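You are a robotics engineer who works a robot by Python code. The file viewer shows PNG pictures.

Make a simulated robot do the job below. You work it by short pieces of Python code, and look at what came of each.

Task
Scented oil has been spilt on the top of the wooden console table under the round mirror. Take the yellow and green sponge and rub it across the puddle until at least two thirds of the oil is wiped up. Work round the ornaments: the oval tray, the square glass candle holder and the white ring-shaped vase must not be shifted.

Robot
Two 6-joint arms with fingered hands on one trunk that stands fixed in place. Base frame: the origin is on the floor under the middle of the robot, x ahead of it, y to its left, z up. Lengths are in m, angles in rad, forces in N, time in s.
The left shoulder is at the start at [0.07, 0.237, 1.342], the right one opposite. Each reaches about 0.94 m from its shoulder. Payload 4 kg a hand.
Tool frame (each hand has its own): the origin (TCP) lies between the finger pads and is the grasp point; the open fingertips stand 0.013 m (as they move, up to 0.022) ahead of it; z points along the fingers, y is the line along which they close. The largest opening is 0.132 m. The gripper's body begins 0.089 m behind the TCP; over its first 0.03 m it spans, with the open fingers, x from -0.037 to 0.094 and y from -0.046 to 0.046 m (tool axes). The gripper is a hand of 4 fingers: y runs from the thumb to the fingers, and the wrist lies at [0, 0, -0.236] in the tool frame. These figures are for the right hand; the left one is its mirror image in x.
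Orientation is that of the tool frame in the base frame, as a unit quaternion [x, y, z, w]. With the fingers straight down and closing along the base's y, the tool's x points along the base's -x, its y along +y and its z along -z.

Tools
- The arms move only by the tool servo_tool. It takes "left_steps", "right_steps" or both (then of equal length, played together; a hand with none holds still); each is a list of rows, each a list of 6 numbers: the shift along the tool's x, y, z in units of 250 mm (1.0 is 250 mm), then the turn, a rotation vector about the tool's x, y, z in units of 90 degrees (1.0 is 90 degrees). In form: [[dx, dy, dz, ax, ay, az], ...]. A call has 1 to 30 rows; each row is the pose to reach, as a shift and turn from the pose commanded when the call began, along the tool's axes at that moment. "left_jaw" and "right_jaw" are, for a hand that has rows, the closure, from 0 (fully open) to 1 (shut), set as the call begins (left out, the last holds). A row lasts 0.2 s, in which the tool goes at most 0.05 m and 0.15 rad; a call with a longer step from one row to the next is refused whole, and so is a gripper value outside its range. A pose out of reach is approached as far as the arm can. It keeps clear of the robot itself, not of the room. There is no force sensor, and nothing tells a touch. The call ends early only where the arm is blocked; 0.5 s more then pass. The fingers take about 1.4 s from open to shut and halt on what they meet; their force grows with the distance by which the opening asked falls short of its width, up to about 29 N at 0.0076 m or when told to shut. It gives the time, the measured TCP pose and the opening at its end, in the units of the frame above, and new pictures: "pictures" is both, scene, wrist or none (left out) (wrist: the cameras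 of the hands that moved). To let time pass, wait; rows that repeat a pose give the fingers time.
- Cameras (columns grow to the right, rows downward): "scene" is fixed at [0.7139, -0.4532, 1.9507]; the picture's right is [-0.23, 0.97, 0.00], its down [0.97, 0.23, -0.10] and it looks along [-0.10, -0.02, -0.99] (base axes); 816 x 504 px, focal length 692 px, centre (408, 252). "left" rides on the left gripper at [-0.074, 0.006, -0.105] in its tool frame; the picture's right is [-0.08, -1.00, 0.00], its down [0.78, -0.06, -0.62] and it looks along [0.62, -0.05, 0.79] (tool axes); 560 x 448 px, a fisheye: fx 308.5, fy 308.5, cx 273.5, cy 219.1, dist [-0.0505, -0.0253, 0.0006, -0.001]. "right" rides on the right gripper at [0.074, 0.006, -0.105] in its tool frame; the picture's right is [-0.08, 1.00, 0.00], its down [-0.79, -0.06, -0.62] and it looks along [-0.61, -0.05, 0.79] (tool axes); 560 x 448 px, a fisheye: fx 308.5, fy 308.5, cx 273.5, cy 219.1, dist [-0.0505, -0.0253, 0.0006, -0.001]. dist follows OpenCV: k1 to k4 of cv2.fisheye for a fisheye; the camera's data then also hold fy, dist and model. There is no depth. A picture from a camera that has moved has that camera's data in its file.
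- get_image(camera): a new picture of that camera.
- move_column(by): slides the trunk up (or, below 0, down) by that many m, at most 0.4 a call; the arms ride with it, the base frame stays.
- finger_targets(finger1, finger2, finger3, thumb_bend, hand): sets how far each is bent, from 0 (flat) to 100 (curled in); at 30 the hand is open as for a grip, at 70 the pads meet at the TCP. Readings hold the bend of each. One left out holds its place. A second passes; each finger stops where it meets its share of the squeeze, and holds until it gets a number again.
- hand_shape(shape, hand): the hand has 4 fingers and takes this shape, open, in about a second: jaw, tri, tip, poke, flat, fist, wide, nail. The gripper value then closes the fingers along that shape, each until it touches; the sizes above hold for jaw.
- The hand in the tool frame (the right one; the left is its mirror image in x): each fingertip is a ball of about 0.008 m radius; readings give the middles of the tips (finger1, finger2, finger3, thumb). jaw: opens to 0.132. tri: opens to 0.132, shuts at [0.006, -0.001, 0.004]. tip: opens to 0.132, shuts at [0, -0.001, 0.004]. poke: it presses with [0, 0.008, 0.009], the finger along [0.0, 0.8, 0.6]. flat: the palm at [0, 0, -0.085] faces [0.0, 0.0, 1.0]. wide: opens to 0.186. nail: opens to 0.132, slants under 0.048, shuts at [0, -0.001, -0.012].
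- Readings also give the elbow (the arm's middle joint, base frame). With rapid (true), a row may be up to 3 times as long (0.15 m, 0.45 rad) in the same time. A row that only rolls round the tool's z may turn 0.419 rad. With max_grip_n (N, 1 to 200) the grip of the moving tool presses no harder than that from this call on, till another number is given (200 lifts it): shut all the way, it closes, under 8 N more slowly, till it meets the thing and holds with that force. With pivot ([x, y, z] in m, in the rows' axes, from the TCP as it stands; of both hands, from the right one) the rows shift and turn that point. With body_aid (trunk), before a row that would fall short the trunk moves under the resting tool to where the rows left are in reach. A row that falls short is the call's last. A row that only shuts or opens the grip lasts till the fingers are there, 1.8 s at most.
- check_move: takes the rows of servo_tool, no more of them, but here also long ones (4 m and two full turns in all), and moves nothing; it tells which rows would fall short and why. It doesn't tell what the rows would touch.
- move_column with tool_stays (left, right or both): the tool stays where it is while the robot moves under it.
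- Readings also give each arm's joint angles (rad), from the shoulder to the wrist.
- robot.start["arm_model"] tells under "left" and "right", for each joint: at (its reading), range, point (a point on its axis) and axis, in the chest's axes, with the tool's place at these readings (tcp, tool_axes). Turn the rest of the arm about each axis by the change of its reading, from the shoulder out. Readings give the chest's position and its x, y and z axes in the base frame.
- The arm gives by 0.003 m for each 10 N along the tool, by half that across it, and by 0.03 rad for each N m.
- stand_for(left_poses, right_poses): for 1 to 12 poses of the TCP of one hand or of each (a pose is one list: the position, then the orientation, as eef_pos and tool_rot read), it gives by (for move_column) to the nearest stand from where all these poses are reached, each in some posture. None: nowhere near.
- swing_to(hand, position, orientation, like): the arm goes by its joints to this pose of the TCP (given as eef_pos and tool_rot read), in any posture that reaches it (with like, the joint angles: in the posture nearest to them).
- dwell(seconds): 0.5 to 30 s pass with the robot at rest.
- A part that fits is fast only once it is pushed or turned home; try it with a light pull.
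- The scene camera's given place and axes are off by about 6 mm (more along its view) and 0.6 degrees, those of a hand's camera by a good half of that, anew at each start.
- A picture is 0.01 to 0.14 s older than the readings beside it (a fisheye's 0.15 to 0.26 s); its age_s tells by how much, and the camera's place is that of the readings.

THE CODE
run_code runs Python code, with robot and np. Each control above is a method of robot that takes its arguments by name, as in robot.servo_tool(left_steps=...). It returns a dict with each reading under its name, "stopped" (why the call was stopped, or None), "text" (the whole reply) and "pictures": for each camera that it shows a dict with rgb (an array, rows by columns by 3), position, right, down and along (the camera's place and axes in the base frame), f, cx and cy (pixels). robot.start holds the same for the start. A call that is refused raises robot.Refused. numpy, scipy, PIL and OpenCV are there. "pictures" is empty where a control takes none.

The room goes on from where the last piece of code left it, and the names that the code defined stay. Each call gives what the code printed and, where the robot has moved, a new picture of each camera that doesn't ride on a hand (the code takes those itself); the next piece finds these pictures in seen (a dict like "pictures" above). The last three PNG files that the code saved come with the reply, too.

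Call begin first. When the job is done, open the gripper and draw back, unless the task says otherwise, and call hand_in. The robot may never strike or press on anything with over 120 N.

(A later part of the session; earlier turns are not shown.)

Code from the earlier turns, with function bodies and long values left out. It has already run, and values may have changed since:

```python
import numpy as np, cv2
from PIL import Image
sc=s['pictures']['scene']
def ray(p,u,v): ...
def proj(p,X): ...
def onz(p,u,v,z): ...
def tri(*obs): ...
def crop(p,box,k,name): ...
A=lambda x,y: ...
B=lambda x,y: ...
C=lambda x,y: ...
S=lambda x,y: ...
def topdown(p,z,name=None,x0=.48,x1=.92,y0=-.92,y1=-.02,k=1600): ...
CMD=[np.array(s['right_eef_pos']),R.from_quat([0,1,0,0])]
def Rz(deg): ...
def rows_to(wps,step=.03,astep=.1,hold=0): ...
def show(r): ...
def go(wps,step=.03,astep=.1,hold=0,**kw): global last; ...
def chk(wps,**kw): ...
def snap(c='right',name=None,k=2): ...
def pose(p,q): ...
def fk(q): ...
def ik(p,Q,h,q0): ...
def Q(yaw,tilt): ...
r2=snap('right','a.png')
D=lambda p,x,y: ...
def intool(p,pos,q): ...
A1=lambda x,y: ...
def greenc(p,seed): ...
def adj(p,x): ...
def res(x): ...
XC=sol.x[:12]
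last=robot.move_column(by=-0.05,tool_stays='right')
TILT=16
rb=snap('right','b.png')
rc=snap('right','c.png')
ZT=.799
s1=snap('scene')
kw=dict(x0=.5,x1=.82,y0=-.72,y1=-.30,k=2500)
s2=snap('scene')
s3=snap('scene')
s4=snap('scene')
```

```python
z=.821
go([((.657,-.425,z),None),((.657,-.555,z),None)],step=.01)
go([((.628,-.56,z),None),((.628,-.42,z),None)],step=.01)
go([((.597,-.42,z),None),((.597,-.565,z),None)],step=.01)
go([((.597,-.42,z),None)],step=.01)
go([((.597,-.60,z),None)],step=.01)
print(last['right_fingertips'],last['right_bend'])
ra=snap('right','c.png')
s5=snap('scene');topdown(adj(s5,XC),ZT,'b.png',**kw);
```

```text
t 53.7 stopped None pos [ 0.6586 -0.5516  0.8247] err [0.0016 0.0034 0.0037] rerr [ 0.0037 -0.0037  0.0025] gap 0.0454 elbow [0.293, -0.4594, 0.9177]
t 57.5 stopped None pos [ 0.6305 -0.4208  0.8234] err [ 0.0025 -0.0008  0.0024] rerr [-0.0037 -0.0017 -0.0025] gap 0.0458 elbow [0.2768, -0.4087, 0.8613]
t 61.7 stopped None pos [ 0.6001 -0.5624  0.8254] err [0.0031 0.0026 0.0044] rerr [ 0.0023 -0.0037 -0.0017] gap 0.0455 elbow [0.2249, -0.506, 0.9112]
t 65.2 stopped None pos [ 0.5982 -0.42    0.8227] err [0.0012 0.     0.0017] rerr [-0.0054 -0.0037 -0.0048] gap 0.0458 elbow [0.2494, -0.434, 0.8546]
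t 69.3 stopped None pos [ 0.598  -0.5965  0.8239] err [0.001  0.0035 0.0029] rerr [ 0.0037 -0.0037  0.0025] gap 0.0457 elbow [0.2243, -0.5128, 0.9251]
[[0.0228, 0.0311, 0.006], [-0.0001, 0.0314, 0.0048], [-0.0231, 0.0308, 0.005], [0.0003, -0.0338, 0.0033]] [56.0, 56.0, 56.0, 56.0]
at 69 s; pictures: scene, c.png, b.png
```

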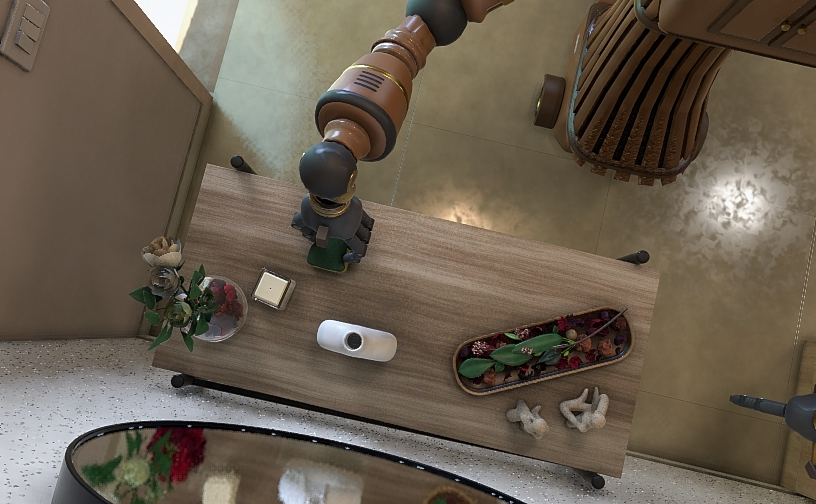

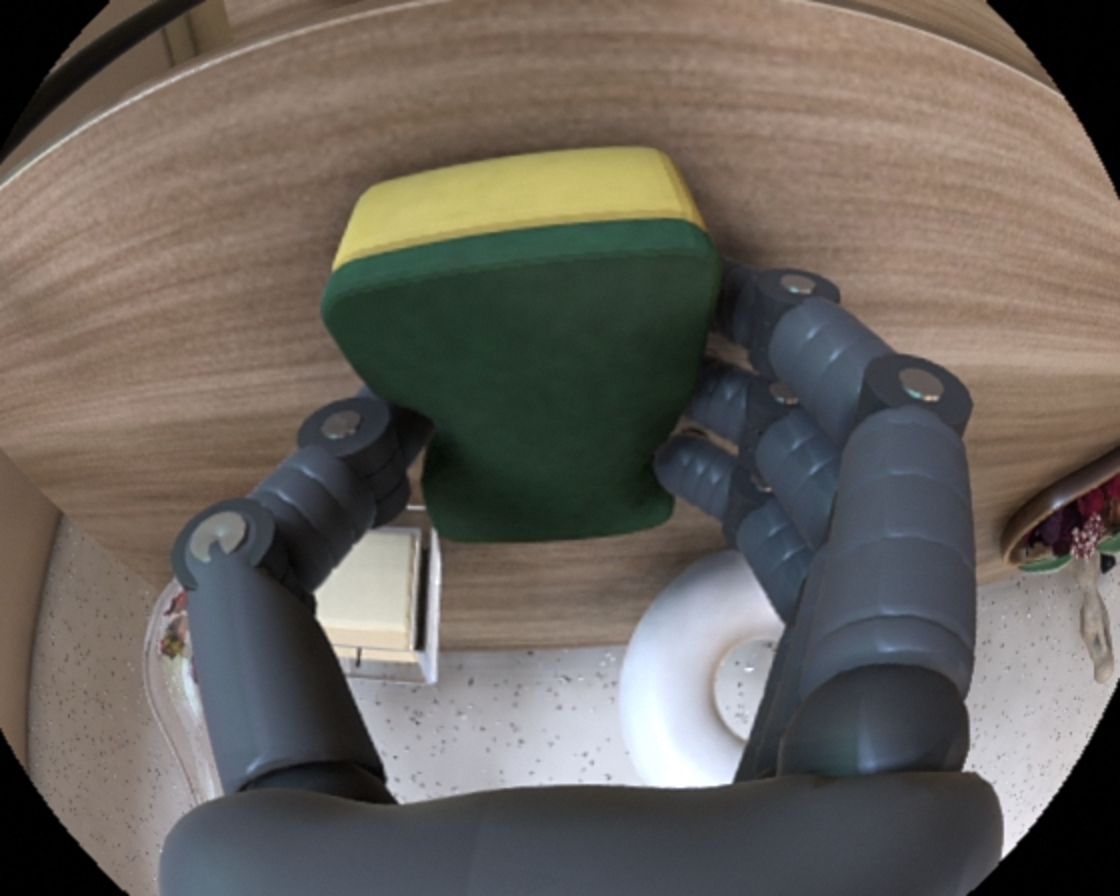

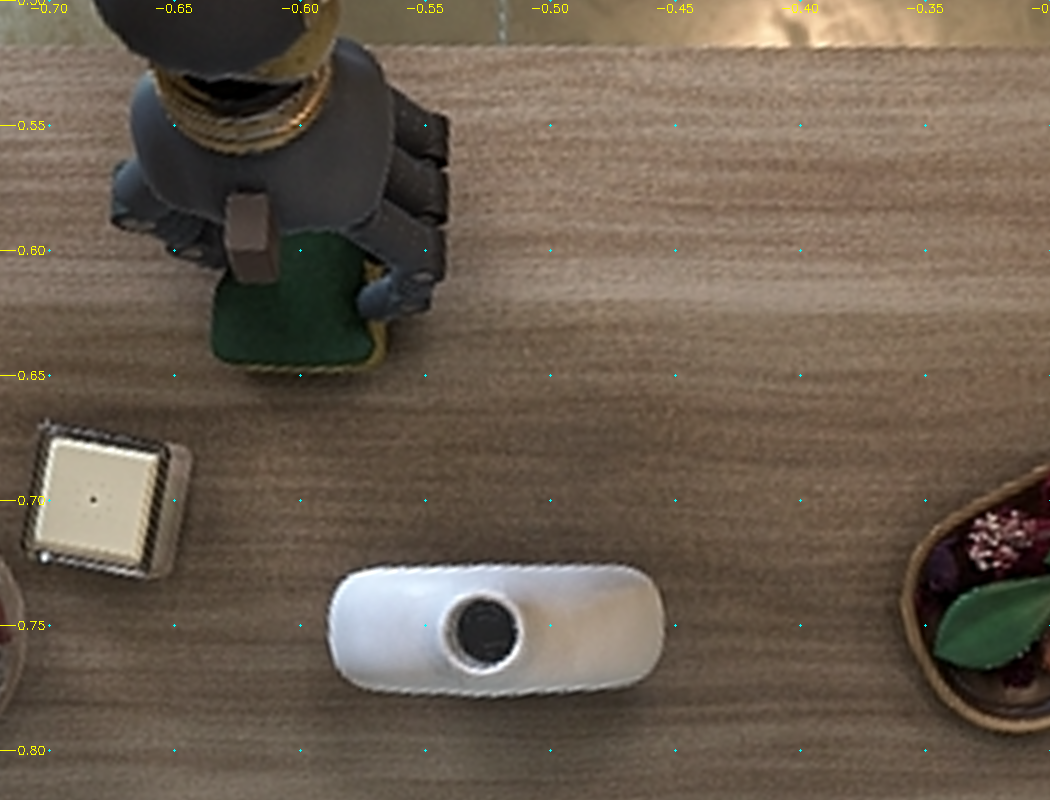

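```python
go([((.592,-.60,.85),None)],step=.007,hold=1)
print(last['right_fingertips'],last['right_bend'])
ra=snap('right','c.png')
chk([((.585,-.62,.868),Q(-15,TILT)),((.58,-.70,.872),Q(-55,TILT)),((.585,-.775,.868),Q(-72.5,TILT)),((.585,-.78,.828),Q(-72.5,TILT))])
```

```text
t 70.5 stopped None pos [ 0.5962 -0.5984  0.8501] err [0.0042 0.0016 0.0001] rerr [-0.0017 -0.0017 -0.0023] gap 0.0453 elbow [0.229, -0.5162, 0.9356]
[[0.0228, 0.0311, 0.006], [-0.0001, 0.0314, 0.0048], [-0.0225, 0.03, 0.0043], [0.0003, -0.0338, 0.0033]] [56.0, 56.0, 57.0, 56.0]
every row is in reach
right fingertips at the last pose, as now bent (base frame): [[0.61, -0.75, 0.816], [0.617, -0.771, 0.823], [0.623, -0.792, 0.83], [0.555, -0.79, 0.824]]
at 71 s; pictures: scene, c.png
```

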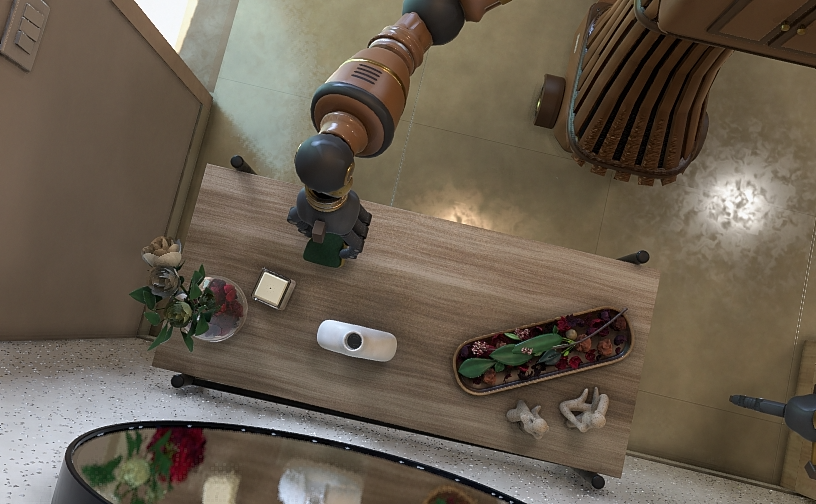

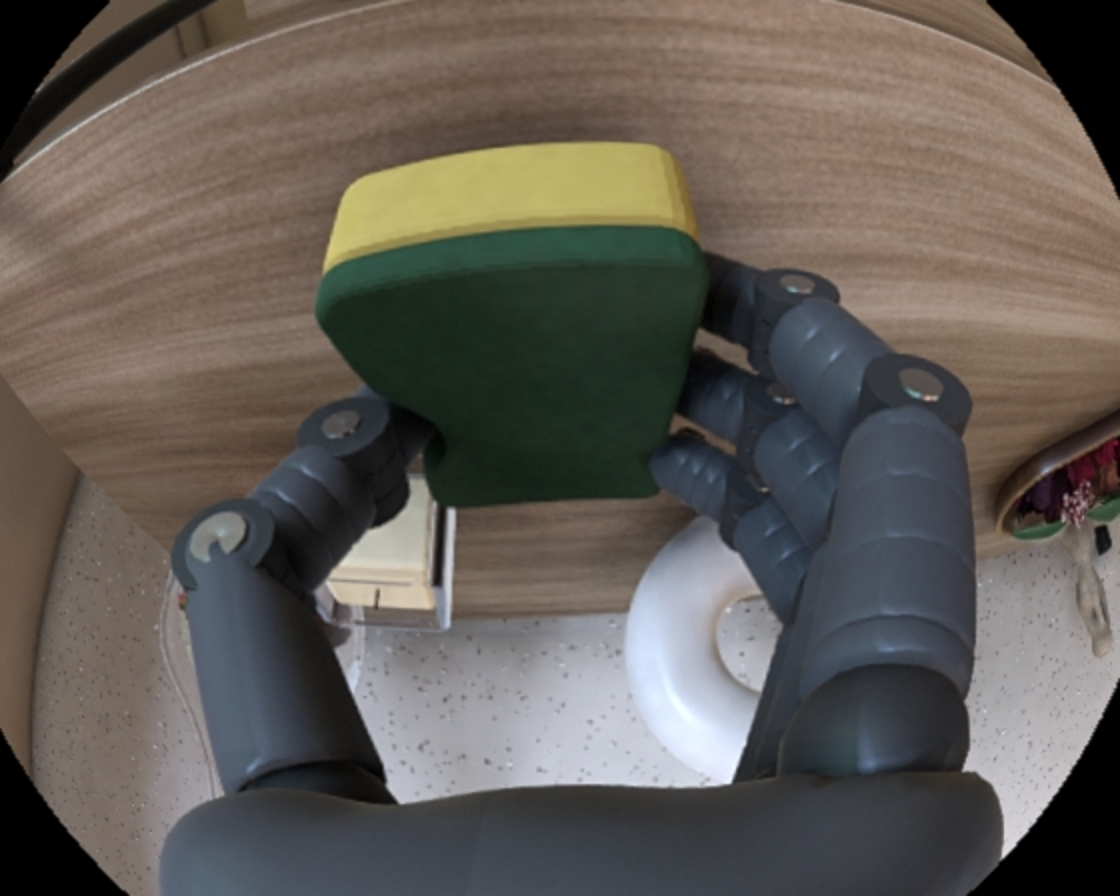

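```python
go([((.582,-.62,.868),Q(-15,TILT)),((.578,-.70,.872),Q(-55,TILT)),((.584,-.779,.86),Q(-72.5,TILT))],step=.015,astep=.07,hold=1)
print(last['right_fingertips'],last['right_bend'])
ra=snap('right','c.png')
```

```text
t 75.1 stopped None pos [ 0.5845 -0.7772  0.8584] err [ 0.0005  0.0018 -0.0016] rerr [-0.0038  0.0007 -0.0001] gap 0.0453 elbow [0.3082, -0.4969, 1.0232]
[[0.0228, 0.0311, 0.006], [-0.0001, 0.0314, 0.0048], [-0.0233, 0.0282, 0.0049], [0.0003, -0.0338, 0.0033]] [56.0, 56.0, 57.0, 56.0]
at 75 s; pictures: scene, c.png
```

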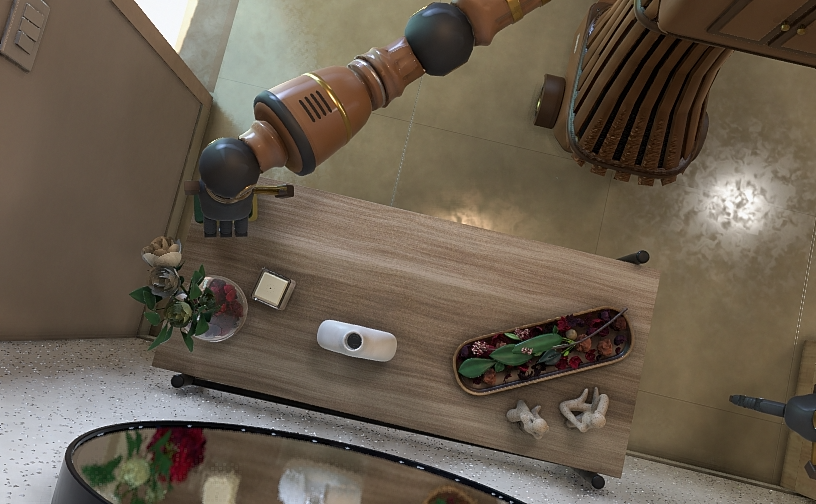

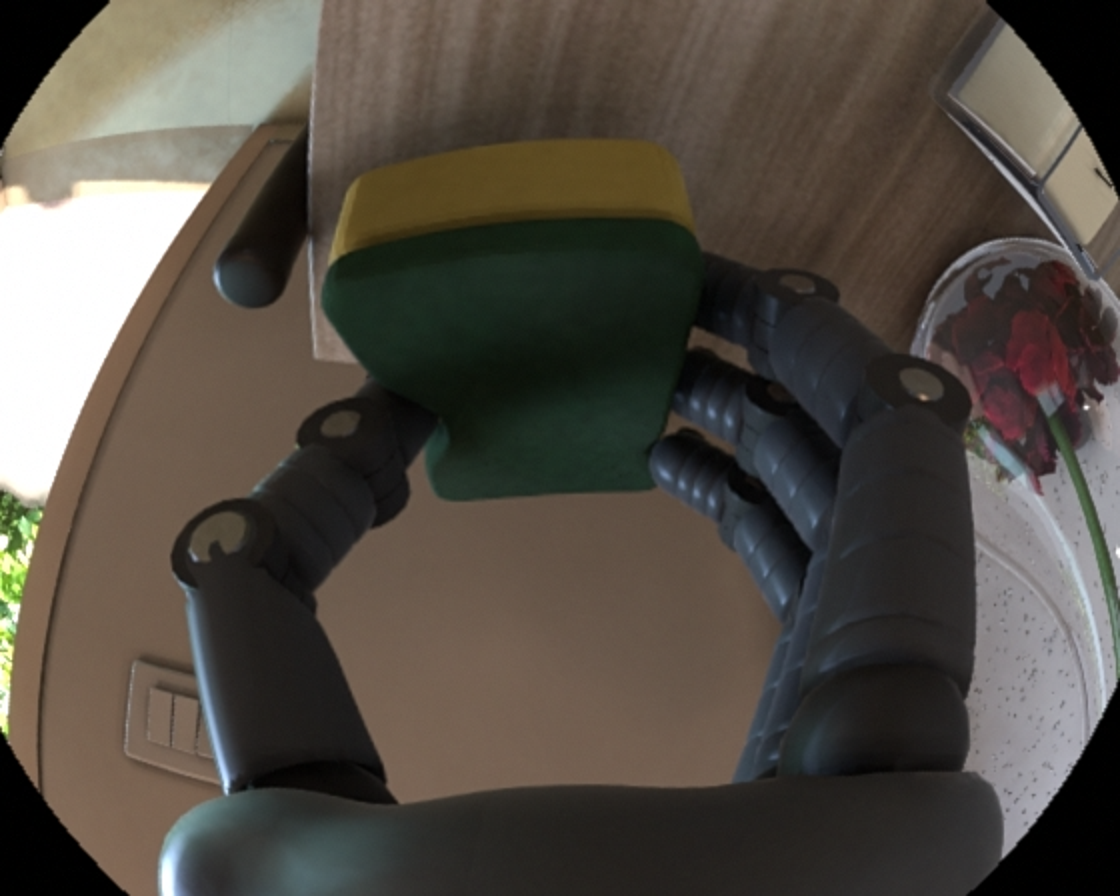

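```python
go([((.585,-.780,.827),None)],step=.006,hold=1)
go([(CMD[0].copy(),None)],hold=3,right_jaw=.48)
go([(CMD[0].copy(),None)],hold=3,right_jaw=.35)
print(last['right_fingertips'],last['right_bend'])
ra=snap('right','c.png')
```

```text
t 76.7 stopped None pos [ 0.5852 -0.7789  0.829 ] err [0.0002 0.0011 0.002 ] rerr [-0.006  -0.0022  0.0014] gap 0.0453 elbow [0.3045, -0.495, 1.0118]
t 78.3 stopped None pos [ 0.586  -0.778   0.8271] err [0.001  0.002  0.0001] rerr [-0.0034 -0.002   0.0003] gap 0.0694 elbow [0.3067, -0.4935, 1.0138]
t 79.7 stopped None pos [ 0.5859 -0.778   0.8271] err [0.0009 0.002  0.0001] rerr [-0.0034 -0.002   0.0003] gap 0.0838 elbow [0.3067, -0.4935, 1.0138]
[[0.0223, 0.0498, 0.0056], [0.0002, 0.0509, 0.0058], [-0.0225, 0.0499, 0.0058], [-0.0002, -0.0517, 0.0044]] [44.0, 44.0, 44.0, 45.0]
at 80 s; pictures: scene, c.png
```

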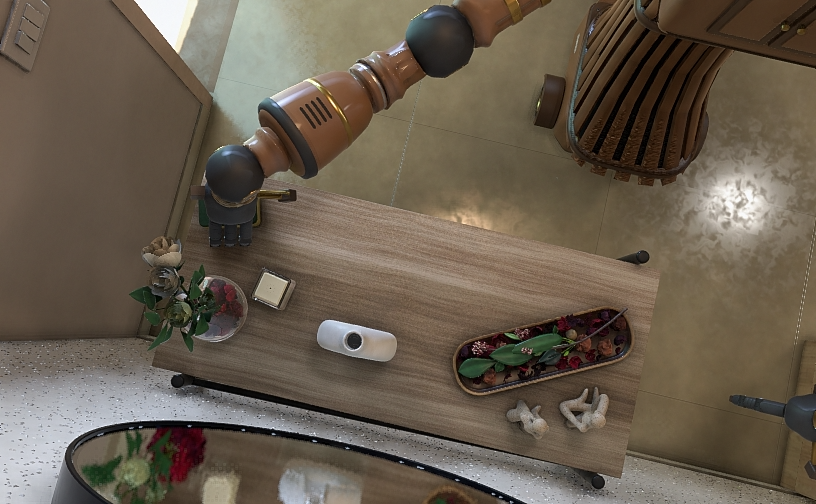

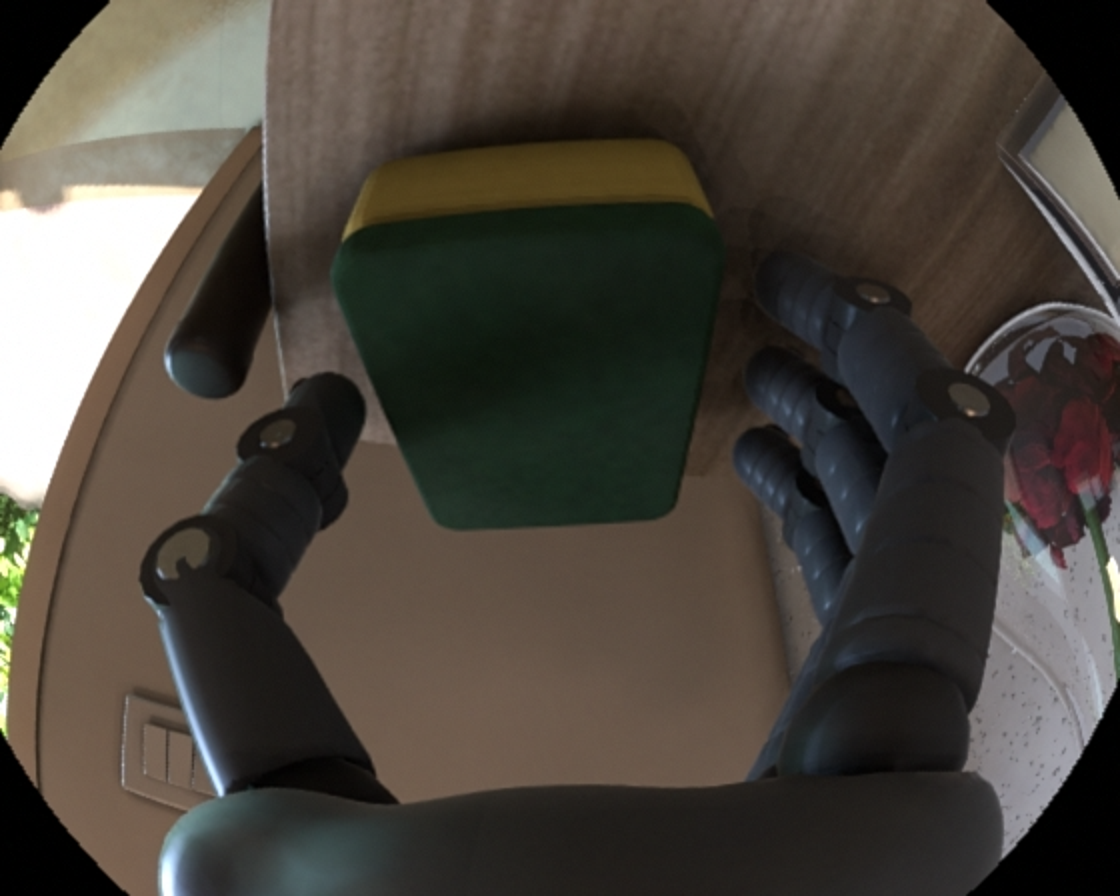

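```python
go([((.585,-.780,.885),None)],step=.012)
go([((.56,-.70,.90),Q(-55,18)),((.55,-.60,.90),Q(-25,21)),((.54,-.50,.90),Q(0,21))],step=.025,right_jaw=0.0)
ra=snap('right','a.png')
last=robot.move_column(by=0.2);CMD[0]=CMD[0]+[0,0,.2];show(last)
go([((.50,-.40,1.08),Q(0,21))],step=.025)
rf=snap('right','b.png')
sf=snap('scene')
kw2=dict(x0=.48,x1=.90,y0=-.90,y1=-.02,k=1400)
a=topdown(adj(sc,XC),ZT,**kw2);b=topdown(adj(sf,XC),ZT,**kw2)
Image.fromarray(np.vstack([a,b])).save('c.png')
g0=cv2.cvtColor(sc['rgb'],cv2.COLOR_RGB2GRAY).astype(np.float32);g1=cv2.cvtColor(sf['rgb'],cv2.COLOR_RGB2GRAY).astype(np.float32)
for n,(x0,y0,x1,y1) in dict(vase=(310,315,402,366),candle=(248,262,300,314),tray=(448,302,640,400),flowers=(128,234,252,352),figs=(502,384,612,442),sponge=(190,180,266,234)).items():
    print(n,np.round(cv2.phaseCorrelate(g0[y0:y1,x0:x1].copy(),g1[y0:y1,x0:x1].copy())[0],2),'px')
```

```text
t 81.1 stopped None pos [ 0.5861 -0.7788  0.886 ] err [0.0011 0.0012 0.001 ] rerr [-0.0034 -0.002   0.0003] gap 0.0838 elbow [0.3157, -0.4949, 1.0419]
t 84.5 stopped None pos [ 0.5429 -0.4996  0.8983] err [ 0.0029  0.0004 -0.0017] rerr [-0.0027  0.0023  0.0036] gap 0.1299 elbow [0.16, -0.5592, 0.9631]
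t 87.5 stopped None pos [ 0.5435 -0.4991  1.0973] err [ 0.0035  0.0009 -0.0027] rerr [-0.0004  0.0047  0.002 ] gap 0.1299 elbow [0.1615, -0.5581, 1.1546]
t 88.9 stopped None pos [ 0.5048 -0.3998  1.0774] err [ 0.0048  0.0002 -0.0026] rerr [-0.0023  0.0023  0.0016] gap 0.1299 elbow [0.1621, -0.5383, 1.1145]
vase [-0.03 -0.01] px
candle [ 0.01 -0.04] px
tray [-0.01  0.01] px
flowers [ 0.51 -0.02] px
figs [-0.02 -0.02] px
sponge [-0.64  0.63] px
at 89 s; pictures: scene, a.png, b.png, c.png
```

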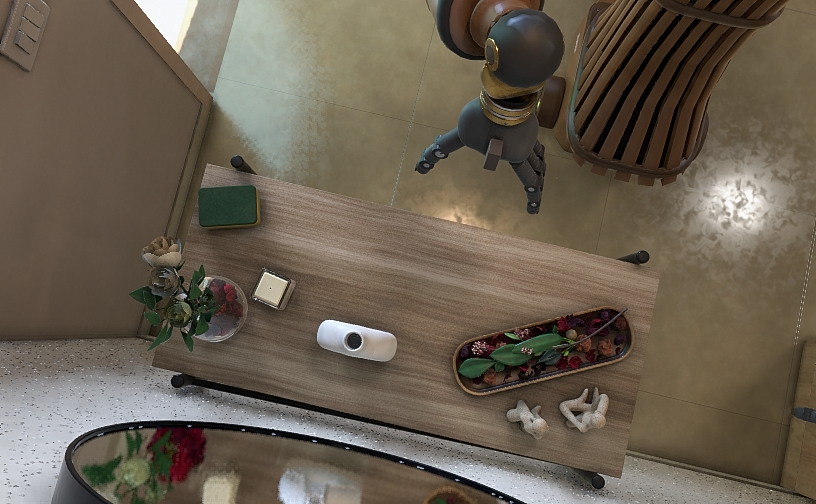

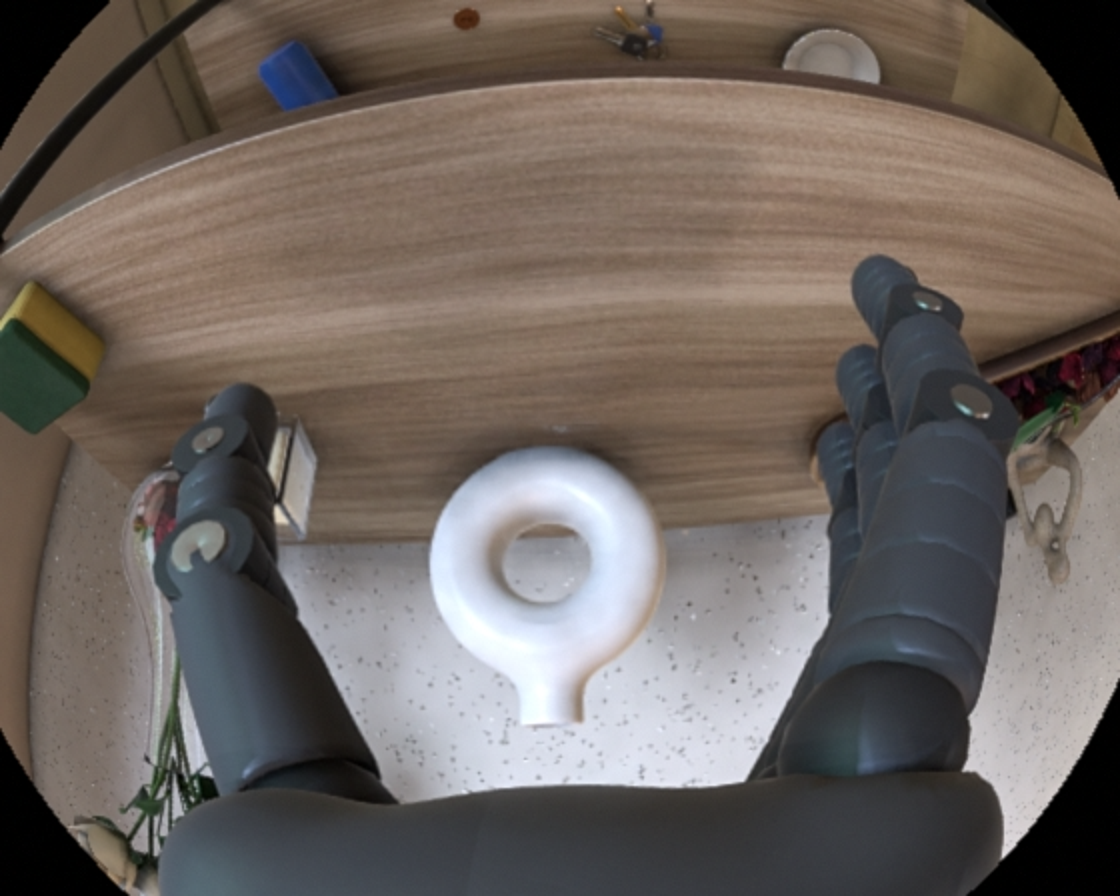

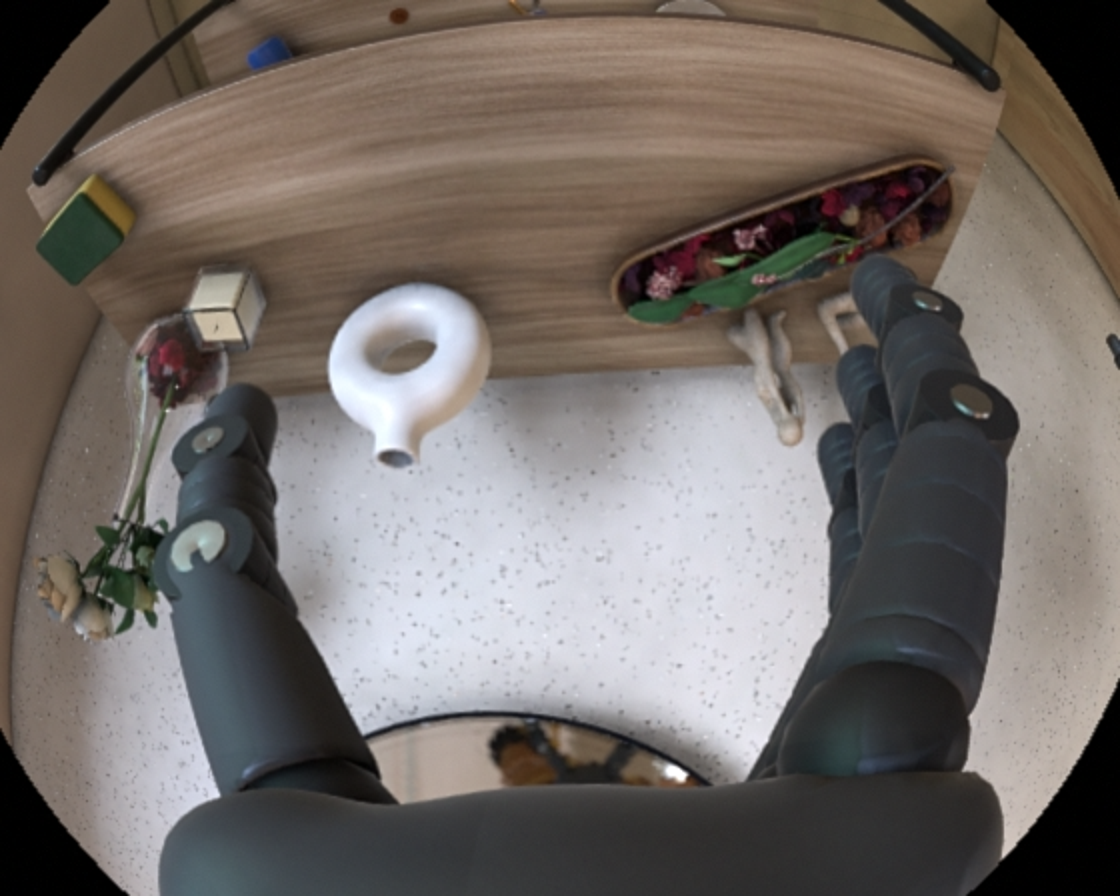

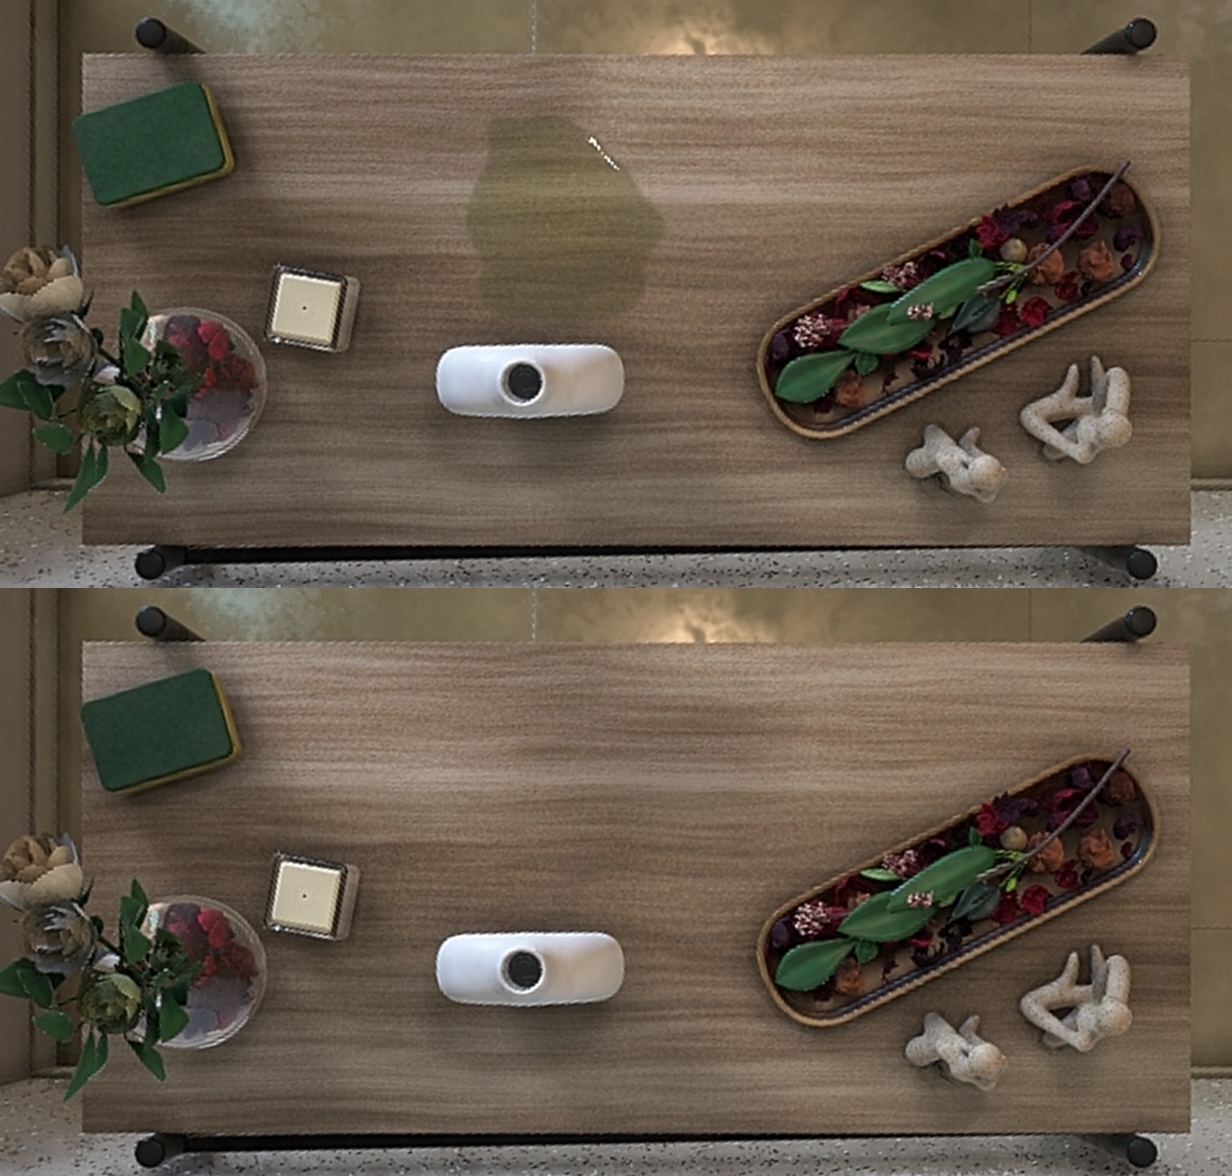

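Request:
hand_in()

```text
Handed in.
```

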